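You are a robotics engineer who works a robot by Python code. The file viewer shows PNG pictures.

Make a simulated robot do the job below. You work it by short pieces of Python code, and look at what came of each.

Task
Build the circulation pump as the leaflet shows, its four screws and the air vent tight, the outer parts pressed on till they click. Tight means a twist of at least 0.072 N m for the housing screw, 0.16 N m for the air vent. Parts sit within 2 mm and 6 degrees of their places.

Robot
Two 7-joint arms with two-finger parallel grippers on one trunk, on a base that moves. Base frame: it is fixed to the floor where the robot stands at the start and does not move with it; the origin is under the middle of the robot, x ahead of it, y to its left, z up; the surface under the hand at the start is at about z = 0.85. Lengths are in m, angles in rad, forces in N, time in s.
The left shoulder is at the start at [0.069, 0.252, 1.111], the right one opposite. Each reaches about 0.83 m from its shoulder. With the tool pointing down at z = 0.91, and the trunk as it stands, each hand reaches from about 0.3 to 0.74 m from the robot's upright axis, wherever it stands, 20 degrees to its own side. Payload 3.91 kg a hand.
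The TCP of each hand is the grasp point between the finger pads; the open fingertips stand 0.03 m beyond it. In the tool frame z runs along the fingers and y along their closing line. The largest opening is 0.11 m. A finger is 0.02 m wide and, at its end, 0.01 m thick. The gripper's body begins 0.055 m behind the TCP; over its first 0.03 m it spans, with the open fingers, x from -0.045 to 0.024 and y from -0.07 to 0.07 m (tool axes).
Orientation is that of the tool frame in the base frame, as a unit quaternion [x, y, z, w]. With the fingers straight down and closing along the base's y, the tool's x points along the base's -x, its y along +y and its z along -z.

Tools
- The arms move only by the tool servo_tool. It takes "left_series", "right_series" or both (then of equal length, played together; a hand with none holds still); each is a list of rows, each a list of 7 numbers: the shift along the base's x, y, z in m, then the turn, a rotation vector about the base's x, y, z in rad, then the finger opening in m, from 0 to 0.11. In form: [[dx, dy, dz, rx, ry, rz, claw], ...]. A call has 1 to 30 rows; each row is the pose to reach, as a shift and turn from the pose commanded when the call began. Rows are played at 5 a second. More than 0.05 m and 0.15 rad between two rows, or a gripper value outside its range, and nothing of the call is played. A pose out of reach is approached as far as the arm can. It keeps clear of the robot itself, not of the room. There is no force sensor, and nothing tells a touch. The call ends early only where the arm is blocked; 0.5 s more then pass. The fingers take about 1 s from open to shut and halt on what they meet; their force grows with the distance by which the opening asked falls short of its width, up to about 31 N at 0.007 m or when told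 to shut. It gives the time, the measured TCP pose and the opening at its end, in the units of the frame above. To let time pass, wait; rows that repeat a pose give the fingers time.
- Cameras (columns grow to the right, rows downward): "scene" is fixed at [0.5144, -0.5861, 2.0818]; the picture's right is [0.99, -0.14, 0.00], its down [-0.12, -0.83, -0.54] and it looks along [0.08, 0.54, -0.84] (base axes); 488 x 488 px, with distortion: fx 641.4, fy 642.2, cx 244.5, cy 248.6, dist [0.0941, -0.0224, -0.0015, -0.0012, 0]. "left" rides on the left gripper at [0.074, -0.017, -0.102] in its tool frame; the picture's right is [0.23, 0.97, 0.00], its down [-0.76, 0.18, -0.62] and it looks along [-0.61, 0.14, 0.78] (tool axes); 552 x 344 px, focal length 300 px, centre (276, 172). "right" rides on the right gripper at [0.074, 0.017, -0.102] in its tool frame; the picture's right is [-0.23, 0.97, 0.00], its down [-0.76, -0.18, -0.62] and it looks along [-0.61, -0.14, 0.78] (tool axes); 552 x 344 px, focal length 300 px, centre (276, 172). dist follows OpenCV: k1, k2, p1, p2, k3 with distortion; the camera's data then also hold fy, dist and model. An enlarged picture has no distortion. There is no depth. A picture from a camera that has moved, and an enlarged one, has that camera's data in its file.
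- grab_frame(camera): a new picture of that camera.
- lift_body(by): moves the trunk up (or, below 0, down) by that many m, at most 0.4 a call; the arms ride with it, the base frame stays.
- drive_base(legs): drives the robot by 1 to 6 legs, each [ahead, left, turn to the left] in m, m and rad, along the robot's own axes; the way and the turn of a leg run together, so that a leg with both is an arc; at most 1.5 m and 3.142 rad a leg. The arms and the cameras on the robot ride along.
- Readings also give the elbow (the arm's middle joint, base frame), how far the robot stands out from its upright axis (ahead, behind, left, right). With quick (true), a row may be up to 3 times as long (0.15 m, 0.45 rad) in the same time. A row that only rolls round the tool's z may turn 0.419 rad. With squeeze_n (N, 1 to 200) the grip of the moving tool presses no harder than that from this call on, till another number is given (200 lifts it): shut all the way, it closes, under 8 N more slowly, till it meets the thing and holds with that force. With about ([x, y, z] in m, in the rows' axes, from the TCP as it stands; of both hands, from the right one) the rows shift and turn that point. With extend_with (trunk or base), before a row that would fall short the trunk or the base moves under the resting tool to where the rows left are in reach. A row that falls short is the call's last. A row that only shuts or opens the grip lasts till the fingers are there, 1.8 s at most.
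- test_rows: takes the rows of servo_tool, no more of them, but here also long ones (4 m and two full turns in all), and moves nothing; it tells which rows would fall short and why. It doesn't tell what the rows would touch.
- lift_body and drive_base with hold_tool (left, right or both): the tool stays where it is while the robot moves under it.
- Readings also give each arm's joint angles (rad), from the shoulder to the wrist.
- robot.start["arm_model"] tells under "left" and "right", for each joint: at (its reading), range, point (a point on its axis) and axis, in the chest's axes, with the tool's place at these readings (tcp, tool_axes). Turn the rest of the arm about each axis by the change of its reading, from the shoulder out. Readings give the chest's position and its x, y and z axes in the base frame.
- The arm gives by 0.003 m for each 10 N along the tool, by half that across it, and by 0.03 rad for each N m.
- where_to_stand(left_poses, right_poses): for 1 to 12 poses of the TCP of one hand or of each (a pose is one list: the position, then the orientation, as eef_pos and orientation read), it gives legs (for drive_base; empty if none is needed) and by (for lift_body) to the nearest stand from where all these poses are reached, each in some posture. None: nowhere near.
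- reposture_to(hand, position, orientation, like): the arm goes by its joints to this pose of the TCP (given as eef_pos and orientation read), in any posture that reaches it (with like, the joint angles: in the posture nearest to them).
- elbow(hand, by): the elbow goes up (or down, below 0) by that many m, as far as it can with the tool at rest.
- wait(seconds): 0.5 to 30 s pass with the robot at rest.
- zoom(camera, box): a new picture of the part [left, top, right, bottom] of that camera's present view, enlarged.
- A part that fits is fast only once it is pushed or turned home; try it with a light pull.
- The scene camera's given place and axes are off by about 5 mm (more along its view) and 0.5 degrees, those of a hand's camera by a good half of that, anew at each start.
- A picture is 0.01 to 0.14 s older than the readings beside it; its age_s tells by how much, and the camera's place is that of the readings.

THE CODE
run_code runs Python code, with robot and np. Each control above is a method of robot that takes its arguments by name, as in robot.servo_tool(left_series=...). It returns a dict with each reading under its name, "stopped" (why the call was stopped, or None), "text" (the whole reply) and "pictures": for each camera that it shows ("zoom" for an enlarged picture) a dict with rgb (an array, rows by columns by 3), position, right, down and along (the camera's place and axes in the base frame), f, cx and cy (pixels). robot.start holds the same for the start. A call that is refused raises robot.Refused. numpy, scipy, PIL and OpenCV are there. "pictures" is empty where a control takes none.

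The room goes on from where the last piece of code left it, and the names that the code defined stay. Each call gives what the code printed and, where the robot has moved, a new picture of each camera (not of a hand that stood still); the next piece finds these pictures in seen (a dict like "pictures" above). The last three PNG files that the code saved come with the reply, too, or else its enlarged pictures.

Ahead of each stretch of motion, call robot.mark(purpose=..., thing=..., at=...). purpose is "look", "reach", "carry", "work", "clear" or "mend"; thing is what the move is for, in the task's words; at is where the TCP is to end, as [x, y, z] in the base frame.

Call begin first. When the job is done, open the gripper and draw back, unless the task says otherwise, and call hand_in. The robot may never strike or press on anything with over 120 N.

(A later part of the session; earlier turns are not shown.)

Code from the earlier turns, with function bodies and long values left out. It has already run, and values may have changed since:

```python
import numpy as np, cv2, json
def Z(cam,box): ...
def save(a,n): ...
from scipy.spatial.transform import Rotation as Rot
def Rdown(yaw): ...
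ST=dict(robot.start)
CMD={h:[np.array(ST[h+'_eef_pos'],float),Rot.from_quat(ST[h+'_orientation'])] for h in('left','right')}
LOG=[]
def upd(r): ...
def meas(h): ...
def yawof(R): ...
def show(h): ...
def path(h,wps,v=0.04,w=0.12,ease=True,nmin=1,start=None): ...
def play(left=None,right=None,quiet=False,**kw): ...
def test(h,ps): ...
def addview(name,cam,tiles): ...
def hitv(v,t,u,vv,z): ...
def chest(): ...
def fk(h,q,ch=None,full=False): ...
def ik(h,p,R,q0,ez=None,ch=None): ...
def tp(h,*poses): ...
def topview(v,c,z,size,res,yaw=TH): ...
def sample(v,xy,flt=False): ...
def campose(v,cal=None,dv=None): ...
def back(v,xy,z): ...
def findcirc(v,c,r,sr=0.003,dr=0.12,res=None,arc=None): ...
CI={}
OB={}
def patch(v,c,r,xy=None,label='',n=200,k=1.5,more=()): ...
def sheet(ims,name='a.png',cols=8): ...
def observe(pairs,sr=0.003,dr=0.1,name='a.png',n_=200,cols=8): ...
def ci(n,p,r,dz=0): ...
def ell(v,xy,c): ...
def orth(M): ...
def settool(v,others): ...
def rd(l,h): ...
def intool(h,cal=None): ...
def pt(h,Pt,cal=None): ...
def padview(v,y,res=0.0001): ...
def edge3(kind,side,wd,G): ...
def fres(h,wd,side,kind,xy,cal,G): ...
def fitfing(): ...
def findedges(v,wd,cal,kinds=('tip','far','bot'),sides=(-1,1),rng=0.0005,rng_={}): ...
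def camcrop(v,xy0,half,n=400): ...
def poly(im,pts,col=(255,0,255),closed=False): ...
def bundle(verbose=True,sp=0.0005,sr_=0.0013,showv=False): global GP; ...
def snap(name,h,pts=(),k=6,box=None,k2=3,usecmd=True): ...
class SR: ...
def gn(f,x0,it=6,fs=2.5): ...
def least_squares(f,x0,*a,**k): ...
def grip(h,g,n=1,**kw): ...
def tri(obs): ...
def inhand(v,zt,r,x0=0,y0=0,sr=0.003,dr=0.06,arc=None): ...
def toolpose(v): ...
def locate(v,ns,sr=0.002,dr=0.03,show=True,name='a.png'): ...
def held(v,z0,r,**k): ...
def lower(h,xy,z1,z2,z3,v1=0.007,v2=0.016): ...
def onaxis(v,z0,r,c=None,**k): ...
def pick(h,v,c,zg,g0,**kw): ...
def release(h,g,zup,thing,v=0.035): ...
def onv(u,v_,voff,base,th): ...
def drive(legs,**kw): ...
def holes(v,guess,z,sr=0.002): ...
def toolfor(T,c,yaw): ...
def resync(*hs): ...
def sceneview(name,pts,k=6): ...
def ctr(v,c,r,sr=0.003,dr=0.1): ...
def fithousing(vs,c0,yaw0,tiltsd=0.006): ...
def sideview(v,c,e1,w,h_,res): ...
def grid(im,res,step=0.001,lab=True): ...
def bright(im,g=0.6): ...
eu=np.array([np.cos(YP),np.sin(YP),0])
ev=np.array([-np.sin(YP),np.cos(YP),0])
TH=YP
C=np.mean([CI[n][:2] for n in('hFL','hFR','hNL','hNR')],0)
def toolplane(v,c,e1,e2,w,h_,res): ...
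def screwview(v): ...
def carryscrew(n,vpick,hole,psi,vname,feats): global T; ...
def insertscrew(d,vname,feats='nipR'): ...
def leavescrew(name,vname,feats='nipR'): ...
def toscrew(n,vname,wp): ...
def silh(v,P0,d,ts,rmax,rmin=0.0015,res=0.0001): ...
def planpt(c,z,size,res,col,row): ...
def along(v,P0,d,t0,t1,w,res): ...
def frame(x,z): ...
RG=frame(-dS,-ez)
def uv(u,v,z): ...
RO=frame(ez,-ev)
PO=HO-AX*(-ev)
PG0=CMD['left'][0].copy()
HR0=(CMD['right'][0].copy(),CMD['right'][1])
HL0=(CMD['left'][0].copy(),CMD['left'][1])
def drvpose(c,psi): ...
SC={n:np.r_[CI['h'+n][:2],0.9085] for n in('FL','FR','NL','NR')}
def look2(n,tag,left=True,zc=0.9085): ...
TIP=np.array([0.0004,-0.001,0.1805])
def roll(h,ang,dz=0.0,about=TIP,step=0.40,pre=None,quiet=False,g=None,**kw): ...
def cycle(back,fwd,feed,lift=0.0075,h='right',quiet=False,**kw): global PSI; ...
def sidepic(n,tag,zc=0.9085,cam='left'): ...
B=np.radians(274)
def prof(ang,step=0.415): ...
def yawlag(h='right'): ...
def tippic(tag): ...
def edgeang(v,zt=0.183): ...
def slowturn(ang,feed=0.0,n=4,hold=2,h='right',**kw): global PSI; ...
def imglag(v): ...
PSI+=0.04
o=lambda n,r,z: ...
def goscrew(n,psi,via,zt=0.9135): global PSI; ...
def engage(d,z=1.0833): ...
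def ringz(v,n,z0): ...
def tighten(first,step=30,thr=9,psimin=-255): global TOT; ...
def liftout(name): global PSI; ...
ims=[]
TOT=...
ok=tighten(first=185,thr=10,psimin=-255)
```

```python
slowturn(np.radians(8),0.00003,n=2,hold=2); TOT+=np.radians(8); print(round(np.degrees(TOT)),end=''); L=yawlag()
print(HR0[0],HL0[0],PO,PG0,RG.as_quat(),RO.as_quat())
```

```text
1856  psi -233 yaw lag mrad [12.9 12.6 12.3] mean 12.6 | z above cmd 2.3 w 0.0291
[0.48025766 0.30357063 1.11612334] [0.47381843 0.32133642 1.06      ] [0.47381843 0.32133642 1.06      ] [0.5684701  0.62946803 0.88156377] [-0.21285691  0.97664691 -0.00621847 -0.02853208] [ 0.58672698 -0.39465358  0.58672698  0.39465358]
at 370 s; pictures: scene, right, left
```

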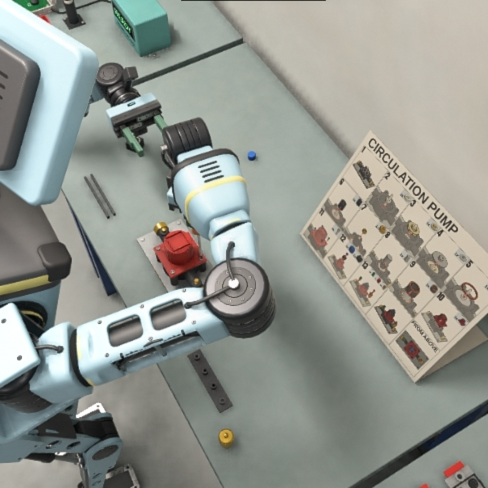

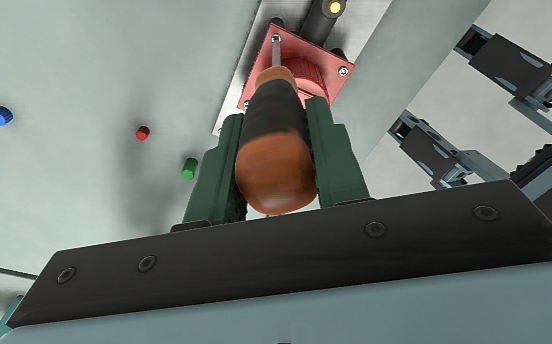

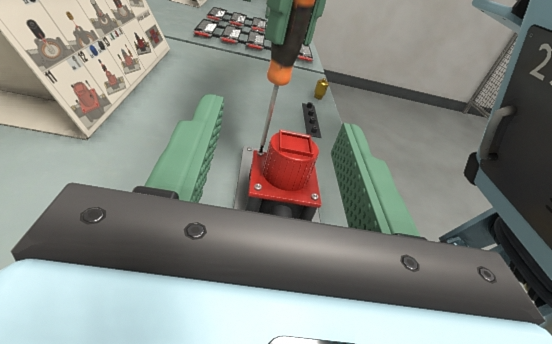

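```python
p,R=CMD['right']; a=R.apply(TIP); t0=p+a
pe,Re=HR0; t1=pe+Re.apply(TIP)
ang=(yawof(Re)-TH)-PSI; print('ang',np.degrees(ang), 'check', ((Rot.from_euler('z',ang)*R)*Re.inv()).as_rotvec()*1000)
robot.mark(purpose='carry',thing='screwdriver',at=list(pe))
K=np.array([t0+[0,0,0.015],t0+[0,0,0.034]+0.010*eu,uv(0.566,0.0,t1[2]),uv(0.565,0.04,t1[2]),t1])
d=np.r_[0,np.cumsum(np.linalg.norm(np.diff(K,axis=0),axis=1))]
N=14; w=np.ones(N); w[0]=.7; w[-2:]=.6,.3; s=np.cumsum(w)/w.sum()
w=np.ones(N-2); w[0]=w[-1]=.6; fr=np.r_[np.cumsum(w)/w.sum(),1,1]
rows=[[0,0,0.001,0,0,0.025,0],[0,0,0.007,0,0,0.035,0],[0,0,0.015,0,0,0.035,0]]
rows+=[[float(np.interp(x*d[-1],d,K[:,i])-t0[i]) for i in range(3)]+[0,0,float(0.035+(ang-0.035)*f),0.0] for x,f in zip(s,fr)]
print(np.round(rows,3))
print(robot.test_rows(right_series=rows)['text'])
```

```text
ang 232.99999999999997 check [-1.88497108e+00  4.63107807e+00 -2.77556045e-13]
[[ 0.000e+00  0.000e+00  1.000e-03  0.000e+00  0.000e+00  2.500e-02
   0.000e+00]
 [ 0.000e+00  0.000e+00  7.000e-03  0.000e+00  0.000e+00  3.500e-02
   0.000e+00]
 [ 0.000e+00  0.000e+00  1.500e-02  0.000e+00  0.000e+00  3.500e-02
   0.000e+00]
 [ 4.000e-03  2.000e-03  2.300e-02  0.000e+00  0.000e+00  2.510e-01
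   0.000e+00]
 [ 9.000e-03  4.000e-03  3.400e-02  0.000e+00  0.000e+00  6.110e-01
   0.000e+00]
 [ 7.000e-03  1.600e-02  3.500e-02  0.000e+00  0.000e+00  9.710e-01
   0.000e+00]
 [ 5.000e-03  2.800e-02  3.600e-02  0.000e+00  0.000e+00  1.331e+00
   0.000e+00]
 [ 3.000e-03  4.000e-02  3.700e-02  0.000e+00  0.000e+00  1.691e+00
   0.000e+00]
 [-2.000e-03  5.100e-02  3.700e-02  0.000e+00  0.000e+00  2.051e+00
   0.000e+00]
 [-7.000e-03  6.300e-02  3.700e-02  0.000e+00  0.000e+00  2.411e+00
   0.000e+00]
 [-1.200e-02  7.400e-02  3.700e-02  0.000e+00  0.000e+00  2.771e+00
   0.000e+00]
 [-1.800e-02  8.500e-02  3.700e-02  0.000e+00  0.000e+00  3.131e+00
   0.000e+00]
 [-2.400e-02  9.600e-02  3.700e-02  0.000e+00  0.000e+00  3.491e+00
   0.000e+00]
 [-2.900e-02  1.070e-01  3.700e-02  0.000e+00  0.000e+00  3.851e+00
   0.000e+00]
 [-3.500e-02  1.180e-01  3.700e-02  0.000e+00  0.000e+00  4.067e+00
   0.000e+00]
 [-3.800e-02  1.250e-01  3.700e-02  0.000e+00  0.000e+00  4.067e+00
   0.000e+00]
 [-4.000e-02  1.280e-01  3.700e-02  0.000e+00  0.000e+00  4.067e+00
   0.000e+00]]
every row is in reach
at 370 s; pictures: scene
```

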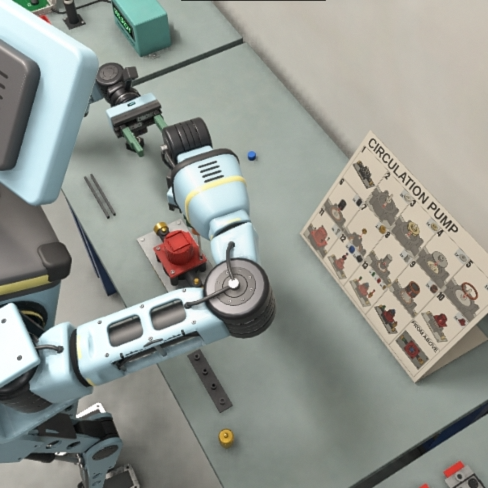

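```python
Rz=Rot.from_euler('z',ang); Rn=Rz*R
neck=np.array([0.0002,-0.0005,0.056]); pe2=pe+Re.apply(neck)-Rn.apply(neck); t1=pe2+Rn.apply(TIP); K[-1]=t1
d=np.r_[0,np.cumsum(np.linalg.norm(np.diff(K,axis=0),axis=1))]
rows=rows[:3]+[[float(np.interp(x*d[-1],d,K[:,i])-t0[i]) for i in range(3)]+[0,0,float(0.035+(ang-0.035)*f),0.0] for x,f in zip(s,fr)]
rows.append(rows[-1])
r=upd(robot.servo_tool(right_series=rows,about=list(map(float,a)),quick=True)); CMD['right']=[pe2,Rn]; PSI+=ang; show('right')
snap('Lhb','left',pts=[pe2+Rn.apply(neck)],k=3)
im=grid(bright(sideview('Lhb',np.r_[pe2[:2],1.06],-eu,0.08,0.10,0.00015),0.8),0.00015); 
sceneview('Shb',[np.r_[SC['FR'][:2],0.905]])
save(im,'a.png')
```

```text
right t 374.1 pos [0.4798 0.3033 1.1155] yaw 0.384 err mm [-0.7 -0.4 -0.6] mrad [-3.  4. -2.] w 0.0291 q [ 2.04 -0.08 -1.38  1.32 -1.5   1.78 -1.71] stop: None
at 374 s; pictures: scene, right, left, a.png
```

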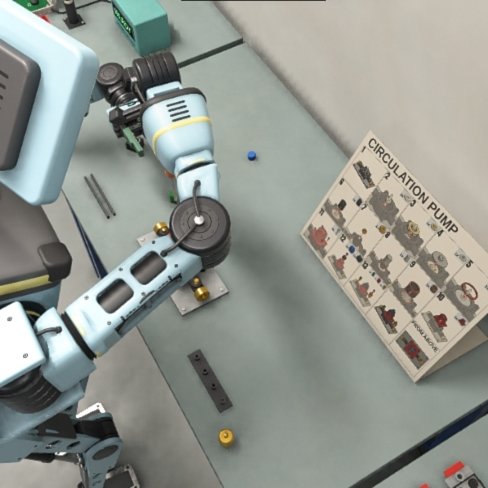

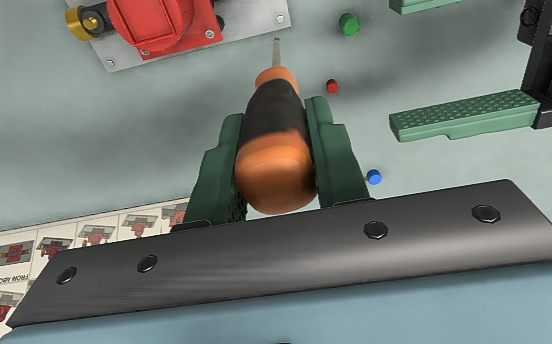

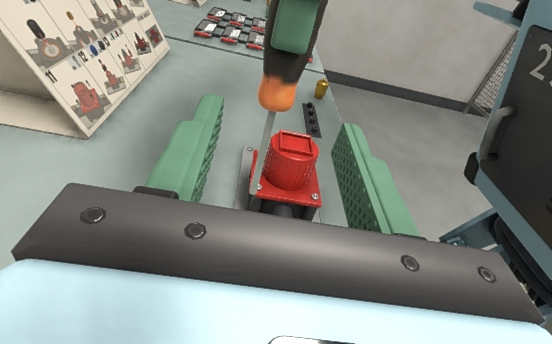

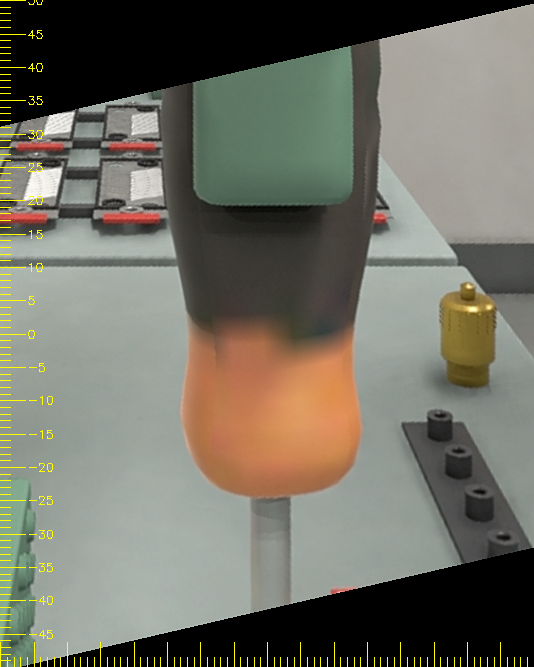

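```python
robot.mark(purpose='reach',thing='screwdriver',at=list(HL0[0]))
ps=path('left',[(HL0[0],HL0[1],0.045)],v=0.025); ps+=[(ps[-1][0],ps[-1][1],0.0)]
play(left=ps)
```

```text
left t 376.2 pos [0.4726 0.3219 1.0611] yaw 1.953 err mm [-1.2  0.6  1.1] mrad [ 0.  0. -4.] w 0.0274 q [ 0.96  0.84 -0.7   1.88  2.42 -0.88  1.84] stop: None
at 376 s; pictures: scene, left
```

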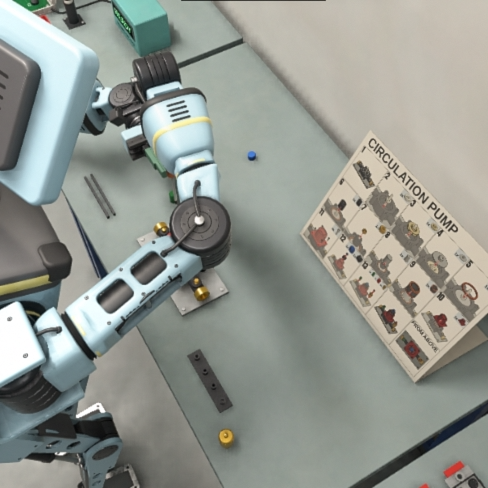

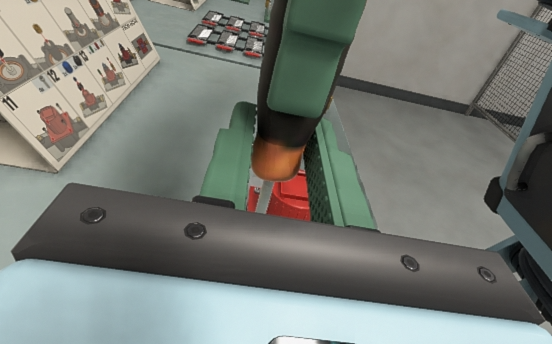

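```python
pL,RL=CMD['left']
Rmid=Rot.from_rotvec(0.12*(RO*RG.inv()).as_rotvec())*RG
wl=[(PO+0.06*ev,RO),(PG0+[0,0,0.11]-0.04*eu-0.02*ev,Rmid),(PG0+[0,0,0.035],RG),(PG0,RG)]
psL=path('left',wl,v=0.04,w=0.14); print(len(psL)); print(test('left',psL[:30]))
pR,RR=CMD['right']
VENT=np.array([0.5257,-0.2140,0.8964])
for yw in(0,0.5,0.9):
    print(yw,tp('right',(pR+[0,0,0.075],RR),(VENT+[0,0,0.09],Rdown(TH+yw)),(VENT+[0,0,0.0],Rdown(TH+yw))))
print(ST.keys()); print(ST['chest'] if 'chest' in ST else '')
```

```text
19
every row is in reach
0 every row is in reach
0.5 every row is in reach
0.9 right hand would fall short: row 2, 3 (row 2: joint 7 at its end (1 is at the shoulder); short by 0.053 m and 0.087 rad; another posture of the arm reaches the last pose; with extend_with the robot looks for a place from which the rows are in reach)
dict_keys(['stopped', 'text', 't', 'left_eef_pos', 'left_orientation', 'left_width', 'left_joint angles', 'left_elbow', 'right_eef_pos', 'right_orientation', 'right_width', 'right_joint angles', 'right_elbow', 'trunk travel left (down, up)', 'robot x, y, heading', 'stands out', 'chest position', 'chest axes', 'pictures', 'arm_model', "right joints allow a turn about the tool's z of", "left joints allow a turn about the tool's z of"])

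at 376 s; pictures: scene
```

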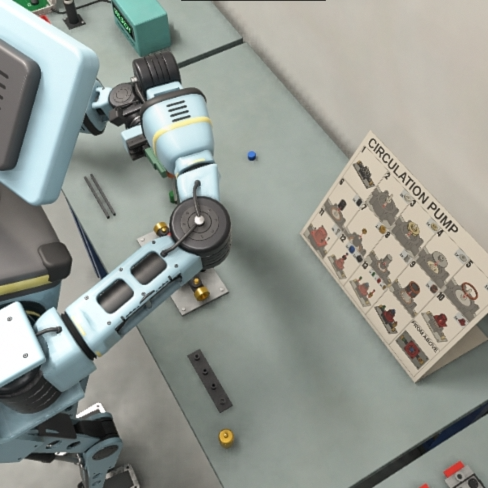

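```python
release('right',0.05,CMD['right'][0][2]+0.07,'screwdriver'); show('left')
p,R=CMD['left']; snap('Lhb2','left',pts=[p+R.apply([0,0,0.019])],k=2.2)
im=grid(bright(toolplane('Lhb2',[0,0,0.019],[0,1,0],[-1,0,0],0.08,0.14,0.0002),0.8),0.0002); save(im,'a.png')
```

```text
right t 377.9 pos [0.4798 0.3029 1.1849] yaw 0.392 err mm [-0.7 -0.8 -1.2] mrad [-1.  4.  6.] w 0.05 q [ 2.22 -0.1  -1.4   1.21 -1.33  1.8  -1.78] stop: None
left t 377.9 pos [0.4726 0.3219 1.0608] yaw 1.953 err mm [-1.2  0.6  0.8] mrad [ 0.  0. -4.] w 0.0274 q [ 0.95  0.83 -0.7   1.87  2.42 -0.89  1.83] stop: None
at 378 s; pictures: scene, right, left, a.png
```

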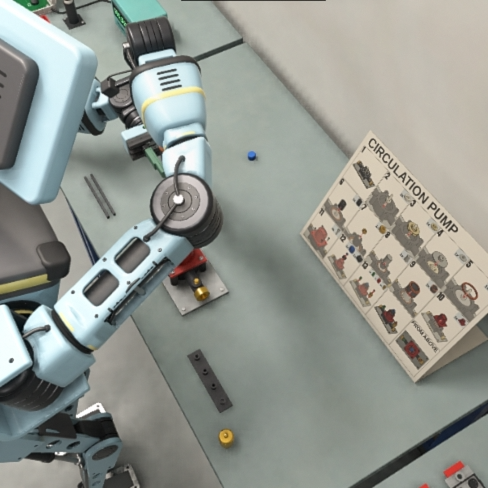

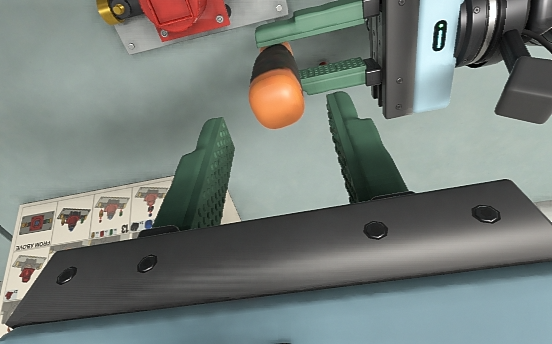

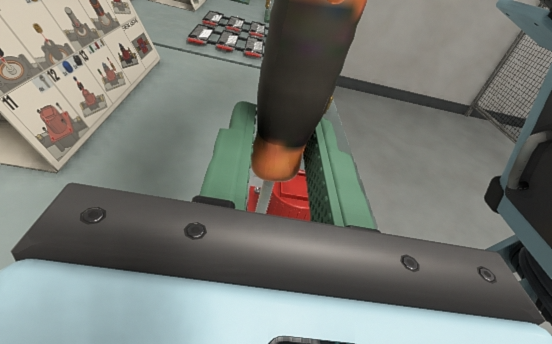

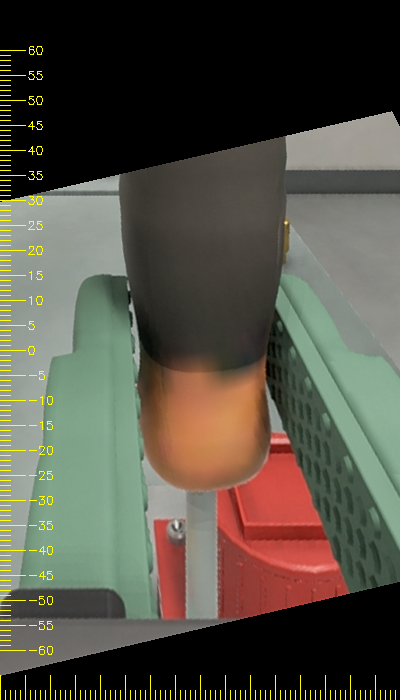

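```python
robot.mark(purpose='carry',thing='screwdriver',at=list(PG0))
wl=[(PO+0.06*ev,RO),(PG0+[0,0,0.11]-0.04*eu-0.02*ev,Rmid),(PG0+[0,0,0.035],RG),(PG0+[0,0,0.012],RG)]
psL=path('left',wl,v=0.04,w=0.13)
psR=path('right',[(VENT+[0,0,0.075],Rdown(TH+0.4),0.05)],v=0.036,nmin=len(psL)-2)
print(len(psL),len(psR)); print(test('right',psR))
play(left=psL,right=psR)
```

```text
20 18
every row is in reach
left t 382.4 pos [0.5681 0.6292 0.8942] yaw 0.425 err mm [-0.4 -0.3  0.6] mrad [ 1. -1. -4.] w 0.0274 q [ 1.66  0.39 -1.25  0.46  1.28 -1.52  0.09] stop: None
right t 382.4 pos [ 0.5246 -0.2146  0.9707] yaw 0.789 err mm [-1.1 -0.6 -0.7] mrad [-2.  4.  2.] w 0.05 q [ 1.73  1.65 -1.53  2.4  -1.67  1.46 -2.78] stop: None
at 382 s; pictures: scene, right, left
```

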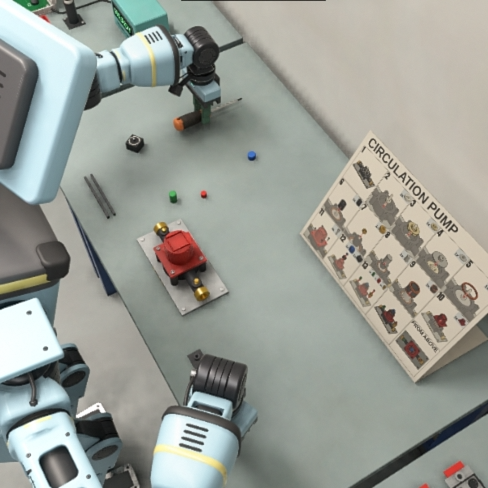

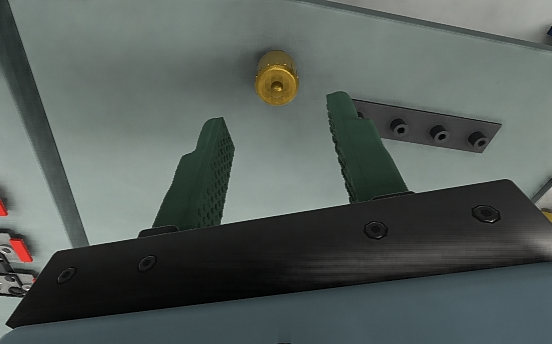

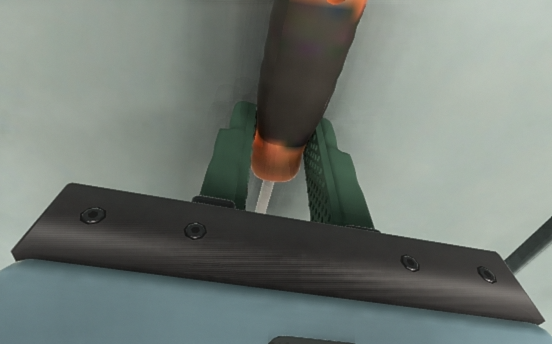

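```python
BOX=np.array([0.3892,0.5658,0.872])
sceneview('Sbox',[BOX,np.r_[C[:2],0.954]])
a1=grid(bright(topview('Sbox',BOX,0.872,0.08,0.00015),0.5),0.00015)
a2=grid(bright(topview('Sbox',C,0.954,0.08,0.00015),0.8),0.00015)
save(np.hstack([a1,a2]),'a.png')
z1=robot.zoom(camera='scene',box=[318,215,408,305])['pictures']['zoom']['rgb']
z2=robot.zoom(camera='scene',box=[355,285,445,375])['pictures']['zoom']['rgb']
z3=robot.zoom(camera='scene',box=[94,103,175,184])['pictures']['zoom']['rgb']
print(z1.shape)
save(np.hstack([cv2.resize(z,None,fx=1.4,fy=1.4,interpolation=cv2.INTER_CUBIC) for z in (z1,z2)]),'b.png'); save(bright(z3,0.5),'c.png')
```

```text
(488, 488, 3)
at 382 s; pictures: a.png, b.png, c.png
```

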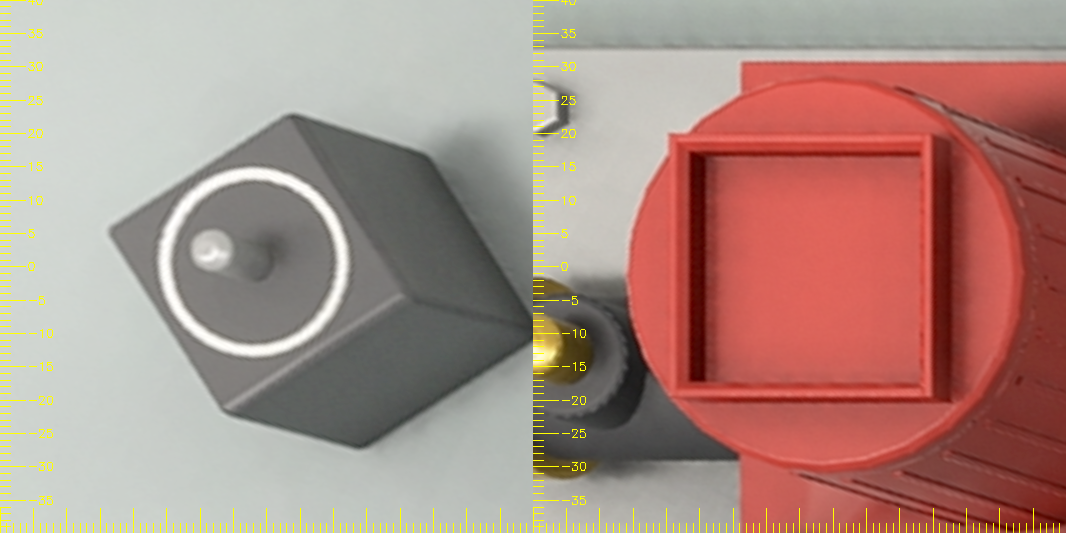

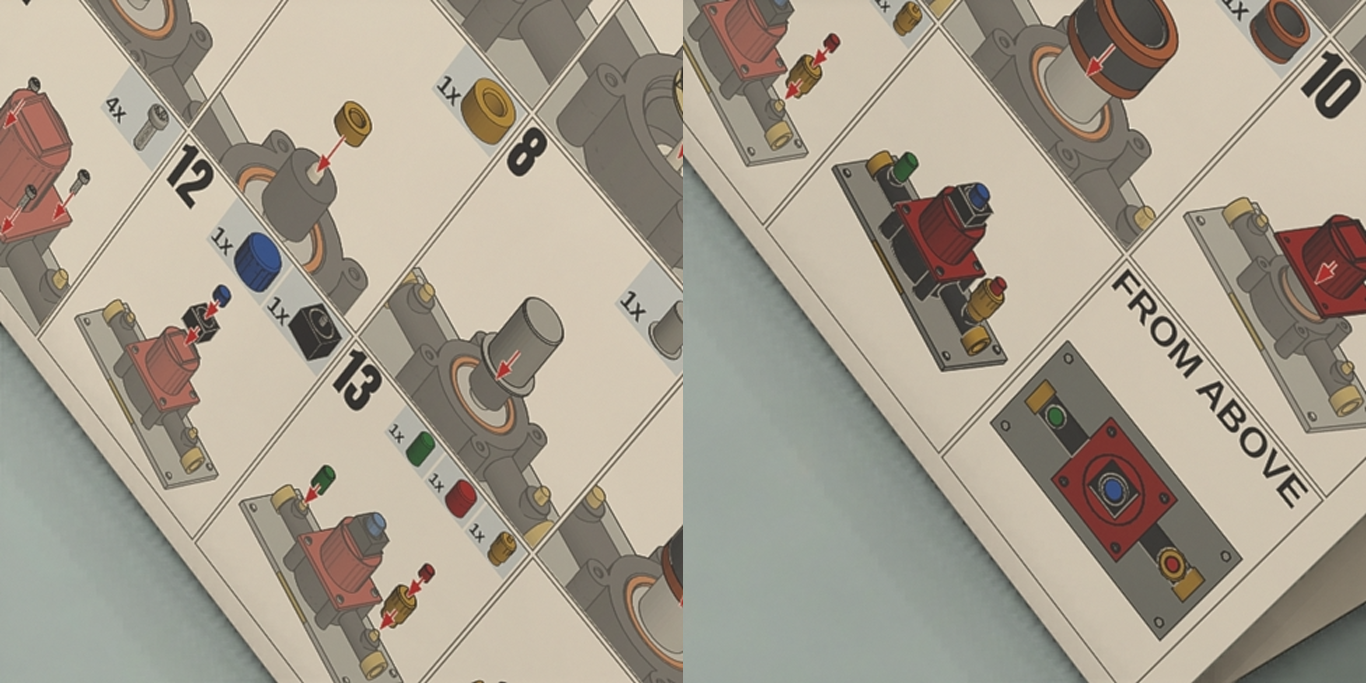

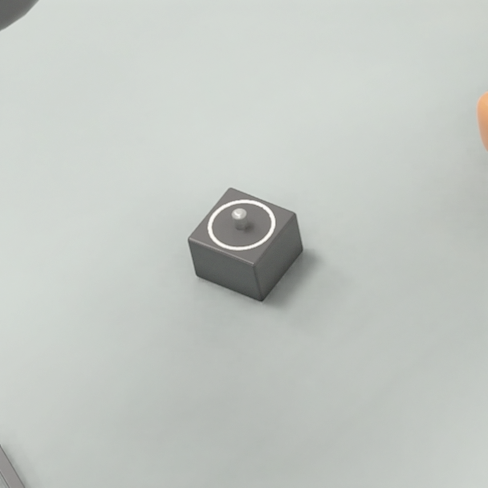

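```python
ps=path('left',[(PG0+[0,0,0.0003],RG)],v=0.006,ease=False); play(left=ps,quiet=True)
p,R=CMD['left']
robot.mark(purpose='clear',thing='screwdriver',at=list(p+[0,0,0.06]))
ps=[(p,R,0.042)]; ps+=path('left',[(p+[0,0,0.045],None,0.046)],v=0.025,start=ps[-1],ease=False)
play(left=ps)
```

```text
left t 384.5 pos [0.5689 0.6289 0.9264] yaw 0.425 err mm [ 0.4 -0.6 -0.5] mrad [ 1. -1. -4.] w 0.0462 q [ 1.7   0.44 -1.23  0.56  1.26 -1.59  0.13] stop: None
at 385 s; pictures: scene, left
```

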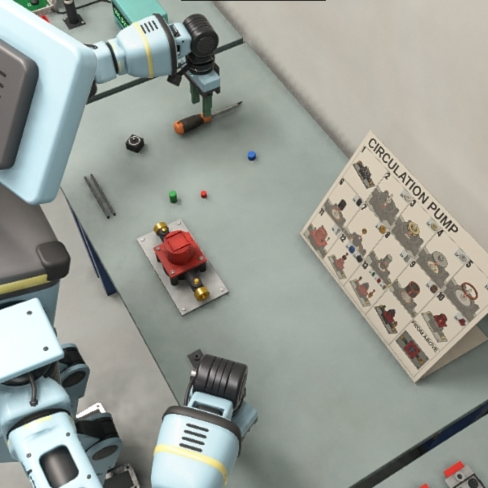

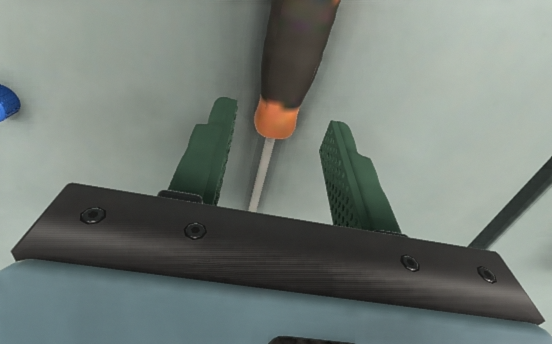

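```python
BOX=np.r_[CI['boxring'][:3]]; print(CI['boxring'])
YB=TH+np.radians(33.0)
robot.mark(purpose='reach',thing='terminal box',at=[BOX[0],BOX[1],0.888])
p=CMD['left'][0]
ps=path('left',[((p+np.r_[BOX[:2],0.935])/2+[0,0,0.012],None,None),([BOX[0],BOX[1],0.935],None,None)],v=0.032)
n=len(ps); R0=CMD['left'][1]; dv_=(Rdown(YB)*R0.inv()).as_rotvec()
ps=[(q[0],Rot.from_rotvec(dv_*min(1,(i+1)/(n-1)))*R0,0.046+0.012*min(1,(i+1)/3)) for i,q in enumerate(ps)]; ps.append(ps[-1])
print(test('left',ps))
play(left=ps)
snap('Lbox','left',pts=[np.r_[BOX,4]])
save(grid(bright(topview('Lbox',BOX,0.872,0.06,0.00008,yaw=YB),0.5),0.00008),'a.png')
```

```text
[0.38918069 0.56591455 0.87405636 0.0141038 ]
every row is in reach
left t 386.6 pos [0.3873 0.5645 0.9362] yaw 0.963 err mm [-1.9 -1.4  1.2] mrad [-4. -2.  1.] w 0.0582 q [ 1.44  1.13 -1.17  1.83  1.36 -1.58  1.24] stop: None
at 387 s; pictures: scene, left, a.png
```

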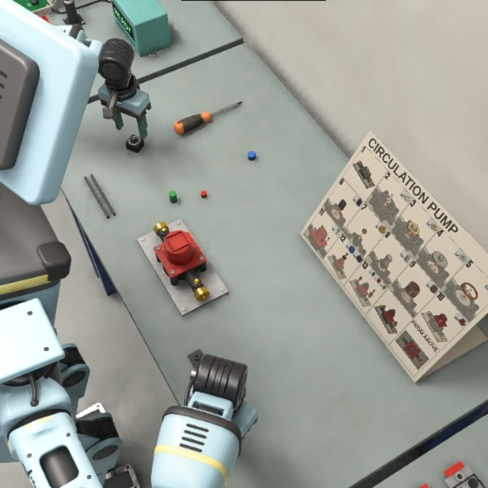

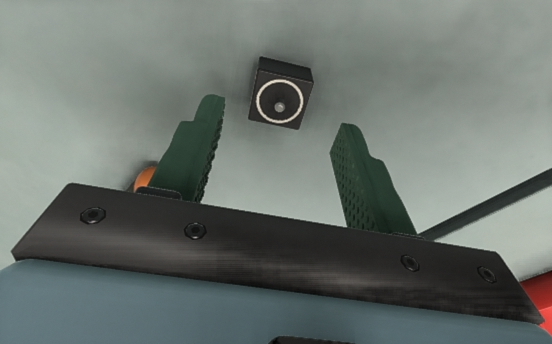

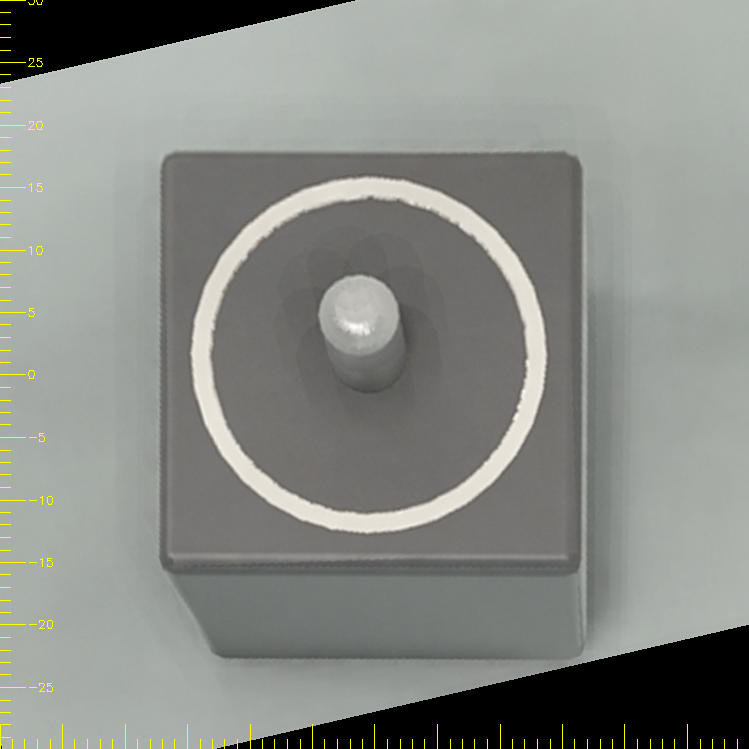

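```python
observe({'boxring':'Lbox Sbox'},sr=0.002,dr=0.025)
print([k for k in OB if k[0]=='boxring'])
bundle(['boxring','nipR'])
BOX=CI['boxring'][:3].copy()
a1=grid(bright(topview('Lbox',BOX,BOX[2],0.05,0.00007,yaw=YB),0.5),0.00007)
e1=np.array([np.cos(YB),np.sin(YB),0]); e2=np.array([-np.sin(YB),np.cos(YB),0])
a2=grid(bright(sideview('Lbox',BOX-0.0166*e1-[0,0,0.0125],-e2,0.05,0.05,0.00007),0.5),0.00007)
save(np.hstack([a1[:714,:714],a2[:714,:714]]),'a.png')
print(toolpose('Lbox')[0]-CMD['left'][0])
```

```text
boxring Lbox [0.18 0.62] r 14.02 rms 0.04 share 1.00
boxring Sbox [ 0.12 -0.02] r 14.14 rms 0.05 share 1.00
[('boxring', 'S'), ('boxring', 'L0'), ('boxring', 'L2'), ('boxring', 'Lbox'), ('boxring', 'Sbox')]
cost 31.5 n 265 G [ 9.15  1.26 29.41  0.74]
scene [ 1.4 -3.8 -0.3  5.5 -6.2  2.6] sd [1.6 1.7 1.1 1.2 1.1 0.6]
left [-1.6  1.3 -5.   4.8 -5.  -1.6] sd [0.2 0.3 0.3 1.4 1.2 0.5]
right [-0.7  1.9 -1.2  0.6  0.2  0.7] sd [0.2 0.3 0.3 1.4 1.2 0.5]
boxring [389.26 566.17 873.78  14.09] sd [0.3 0.5 0.8 0.1]
nipR [503.52 120.76 901.7    4.01] sd [0.2 0.2 0.5 0.1]
[-0.00065859 -0.00056861  0.00029889]
at 387 s; pictures: a.png
```

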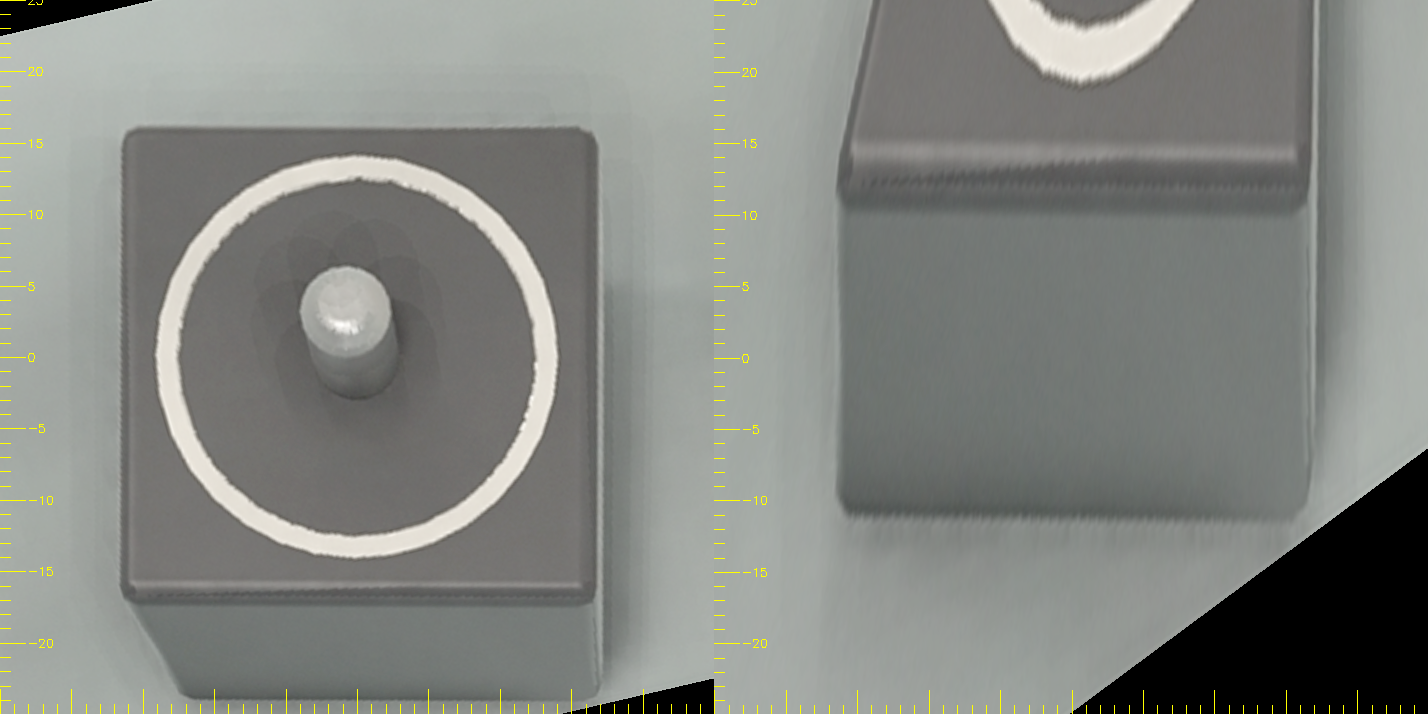

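```python
pick('left','Lbox',BOX,0.8882,0.048)
snap('Lbox2','left',pts=[np.r_[BOX,3]])
q=held('Lbox2',0.0145,0.01409,dr=0.04)
save(grid(bright(toolplane('Lbox2',[0,0,q[2]],[0,-1,0],[1,0,0],0.06,0.06,0.00008),0.5),0.00008),'a.png')
```

```text
left t 388.6 pos [0.3878 0.566  0.8885] yaw 0.963 err mm [-2.1 -0.7  0.3] mrad [-3.  1.  1.] w 0.0331 q [ 1.36  1.1  -1.2   1.78  1.3  -1.49  1.22] stop: None
in hand Lbox2 z 14.5 [ 0.82  0.03 14.  ] share 1.00 rms 0.04
  by size: [ 0.36  0.14 15.24]
at 389 s; pictures: scene, left, a.png
```

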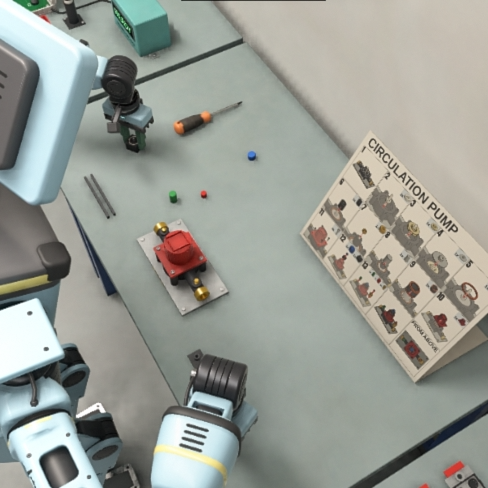

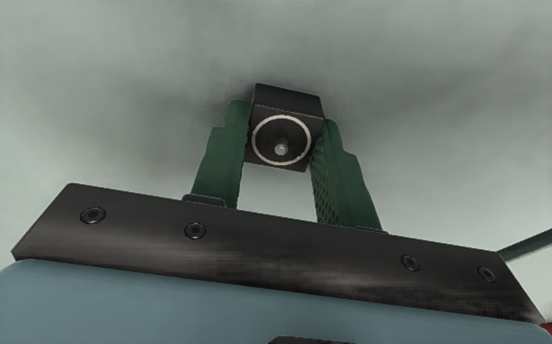

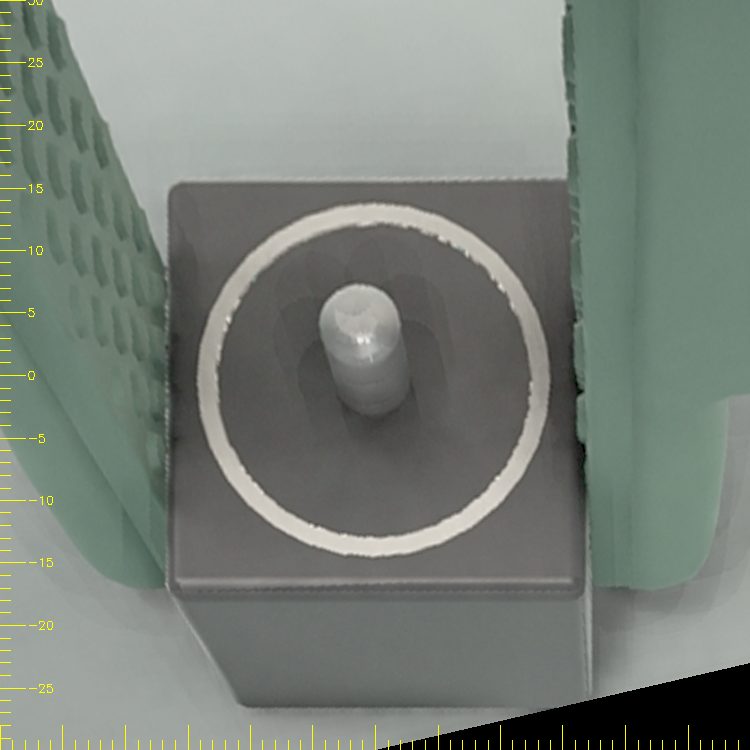

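```python
eL=np.array([-0.0005,-0.0003,0.0005])
Rb=Rdown(TH-0.004); off=Rb.apply([0.0005,0.0001,0])
tgt=np.r_[C[:2],0.954+0.039+0.016]-off-eL
robot.mark(purpose='carry',thing='terminal box',at=[tgt[0],tgt[1],0.988])
p,R0=CMD['left']
ps=path('left',[(p+[0,0,0.03],),(p+(tgt-p)*[0.2,0.2,0]+[0,0,0.085],),(tgt+(p-tgt)*[0.35,0.35,0]+[0,0,0.012],),(tgt+(p-tgt)*[0.08,0.08,0]+[0,0,0.008],),(tgt,)],v=0.038)
n=len(ps); dv_=(Rb*R0.inv()).as_rotvec()
ps=[(q[0],Rot.from_rotvec(dv_*np.clip(i/(n-4),0,1))*R0,0.0) for i,q in enumerate(ps)]; ps.append(ps[-1])
print(n,test('left',ps))
play(left=ps)
snap('Lbox3','left',pts=[np.r_[C[:2],0.954,3],np.r_[C[:2],0.99,3]])
q=held('Lbox3',0.0147,0.01409,dr=0.04)
sceneview('Sbox3',[np.r_[C[:2],0.96]])
a1=grid(bright(topview('Lbox3',C,0.954,0.07,0.0001),0.7),0.0001); a2=grid(bright(topview('Sbox3',C,0.954,0.07,0.0001),0.7),0.0001)
save(np.hstack([a1,a2]),'a.png')
```

```text
13 every row is in reach
left t 391.6 pos [0.4745 0.1922 1.0083] yaw 0.380 err mm [-0.6 -1.2 -0.2] mrad [ 6.  3. -2.] w 0.0001 q [ 1.76  0.23 -1.4   1.84  1.46 -1.75  1.58] stop: None
in hand Lbox3 z 14.7 [ 3.38 -0.05 14.25] share 0.22 rms 0.05
  by size: [ 4.2  -0.26 13.32]
at 392 s; pictures: scene, left, a.png
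```

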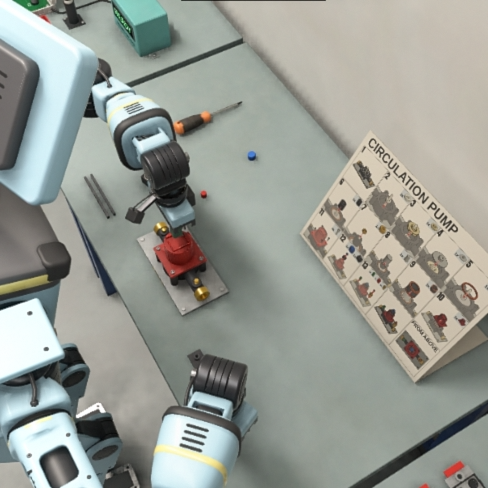

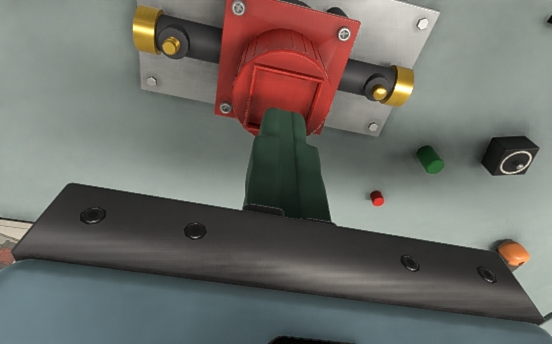

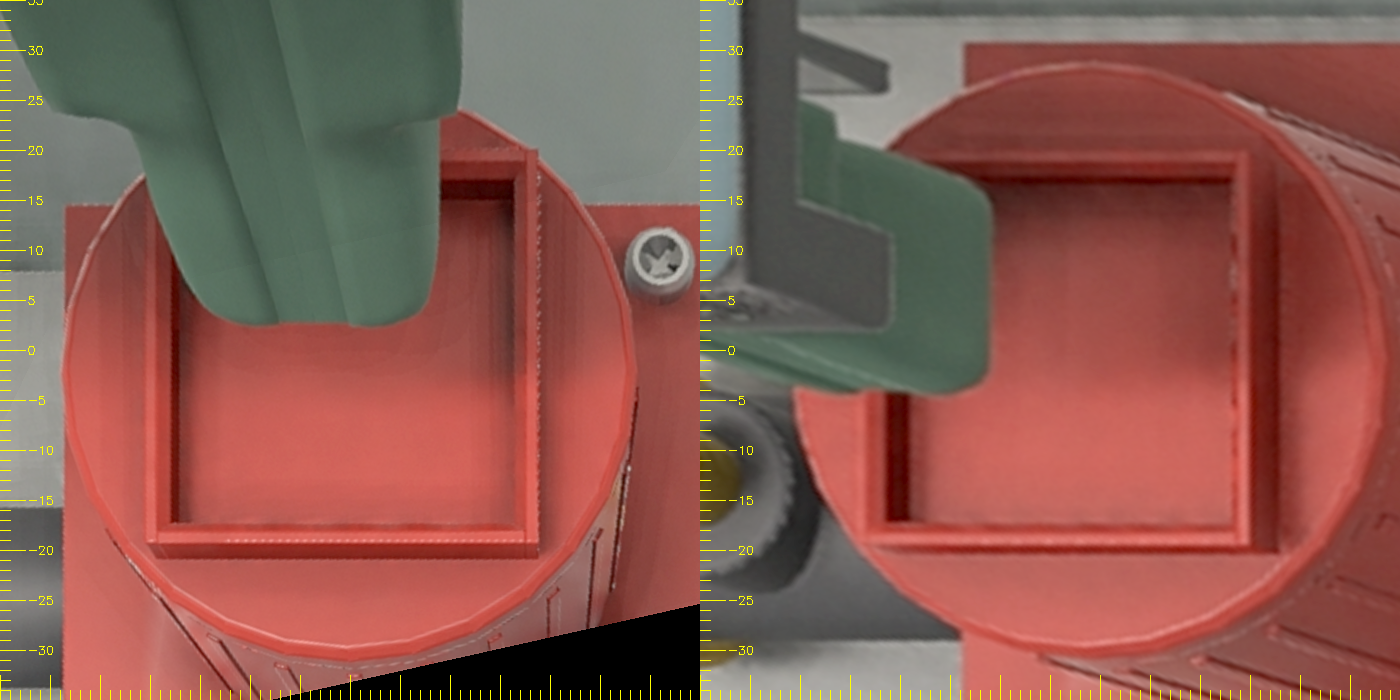

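```python
snap('Lbox4','left',pts=[np.r_[BOX,5]])
sceneview('Sbox4',[BOX])
a1=grid(bright(topview('Lbox4',BOX,BOX[2],0.12,0.0002,yaw=YB),0.6),0.0002); a2=grid(bright(topview('Sbox4',BOX,BOX[2],0.12,0.0002,yaw=YB),0.6),0.0002)
save(np.hstack([a1,a2]),'a.png')
for r in LOG[-3:]: print(r['text']); print()
```

```text
Traceback (most recent call last):
  File "code136", line 1, in <module>
    snap('Lbox4','left',pts=[np.r_[BOX,5]])
    ~~~~^^^^^^^^^^^^^^^^^^^^^^^^^^^^^^^^^^^
  File "code24", line 54, in snap
    addview(name,h,tiles)
    ~~~~~~~^^^^^^^^^^^^^^
  File "code10", line 7, in addview
    def addview(name,cam,tiles): V[name]=dict(cam=cam,tiles=tiles,pos=np.array(tiles[0]['position']),M=camM(tiles[0]))
                                                                               ~~~~~^^^
IndexError: list index out of range
at 392 s; pictures: none, as the robot has not moved
```

```python
for r in LOG[-3:]: print(r['text'][:900]); print()
t=Z('left',[460,110,552,205]); addview('Lbox4','left',[t,Z('left',[350,125,460,220])]); settool('Lbox4',[meas('left'),CMD['left'],CMD['left']])
p0=seen['left']; d=np.array(p0['along'])+np.array(p0['right'])*(517-276)/300+np.array(p0['down'])*(161-172)/300; o=np.array(p0['position']); B2=o+d*(0.874-o[2])/d[2]; print(B2, B2@eu,B2@ev)
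save(np.hstack([bright(cv2.resize(t['rgb'],(700,700)),0.6),grid(bright(topview('Lbox4',B2,0.874,0.07,0.0001),0.6),0.0001)]),'a.png')
z=robot.zoom(camera='scene',box=[100,120,260,280])['pictures']['zoom']['rgb']; save(z,'b.png')
```

```text
t: 386.6
left_eef_pos: [0.3873, 0.5645, 0.9362]
left_orientation: [-0.463, 0.886, -0.002, 0.0]
left_width: 0.0582
left_joint angles: [1.435, 1.127, -1.171, 1.833, 1.365, -1.58, 1.236]
left_elbow: [0.0834, 0.6226, 1.1266]
right_eef_pos: [0.5248, -0.2147, 0.9708]
right_orientation: [-0.384, 0.923, 0.0, -0.002]
right_width: 0.05
right_joint angles: [1.73, 1.653, -1.524, 2.403, -1.665, 1.466, -2.784]
right_elbow: [0.3729, -0.4799, 1.1948]
left joints allow a turn about the tool's z of: [4.189, -1.745]
trunk travel left (down, up): [-0.454, 0.061]
robot x, y, heading: [0.1072, 0.0426, 0.387]
stands out: [0.512, 0.28, 0.615, 0.654]
chest position: [0.13, 0.0533, 1.2044]
chest axes: [[0.8691, 0.3566, -0.3428], [-0.3796, 0.9251, 0.0], [0.3172, 0.1302, 0.9394]]

t: 388.6
left_eef_pos: [0.3878, 0.566, 0.8885]
left_orientation: [-0.463, 0.886, -0.001, -0.001]
left_width: 0.0331
left_joint angles: [1.356, 1.103, -1.199, 1.784, 1.302, -1.487, 1.218]
left_elbow: [0.0833, 0.6164, 1.1124]
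right_eef_pos: [0.5247, -0.2147, 0.9709]
right_orientation: [-0.384, 0.923, 0.0, -0.002]
right_width: 0.05
right_joint angles: [1.73, 1.653, -1.524, 2.403, -1.665, 1.466, -2.784]
right_elbow: [0.3729, -0.4799, 1.1948]
left joints allow a turn about the tool's z of: [4.189, -1.745]
trunk travel left (down, up): [-0.454, 0.061]
robot x, y, heading: [0.1071, 0.0426, 0.387]
stands out: [0.512, 0.28, 0.61, 0.654]
chest position: [0.1299, 0.0532, 1.2044]
chest axes: [[0.8691, 0.3566, -0.3428], [-0.3796, 0.9251, 0.0], [0.3171, 0.1301, 0.9394]]

t: 391.6
left_eef_pos: [0.4745, 0.1922, 1.0083]
left_orientation: [-0.189, 0.982, 0.003, -0.001]
left_width: 0.0001
left_joint angles: [1.763, 0.232, -1.398, 1.841, 1.456, -1.747, 1.578]
left_elbow: [0.3358, 0.4637, 1.1507]
right_eef_pos: [0.5246, -0.2145, 0.9708]
right_orientation: [-0.384, 0.923, 0.0, -0.002]
right_width: 0.05
right_joint angles: [1.73, 1.651, -1.524, 2.403, -1.665, 1.466, -2.784]
right_elbow: [0.3729, -0.4799, 1.1948]
left joints allow a turn about the tool's z of: [4.538, -1.396]
trunk travel left (down, up): [-0.454, 0.061]
robot x, y, heading: [0.1071, 0.0426, 0.387]
stands out: [0.455, 0.28, 0.356, 0.654]
chest position: [0.1299, 0.0534, 1.2044]
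chest axes: [[0.869, 0.3566, -0.343], [-0.3797, 0.9251, -0.0001], [0.3173, 0.1303, 0.9393]]

[0.41892949 0.44669557 0.874     ] 0.5564206787004004 0.2558024183334935
at 392 s; pictures: a.png, b.png
```

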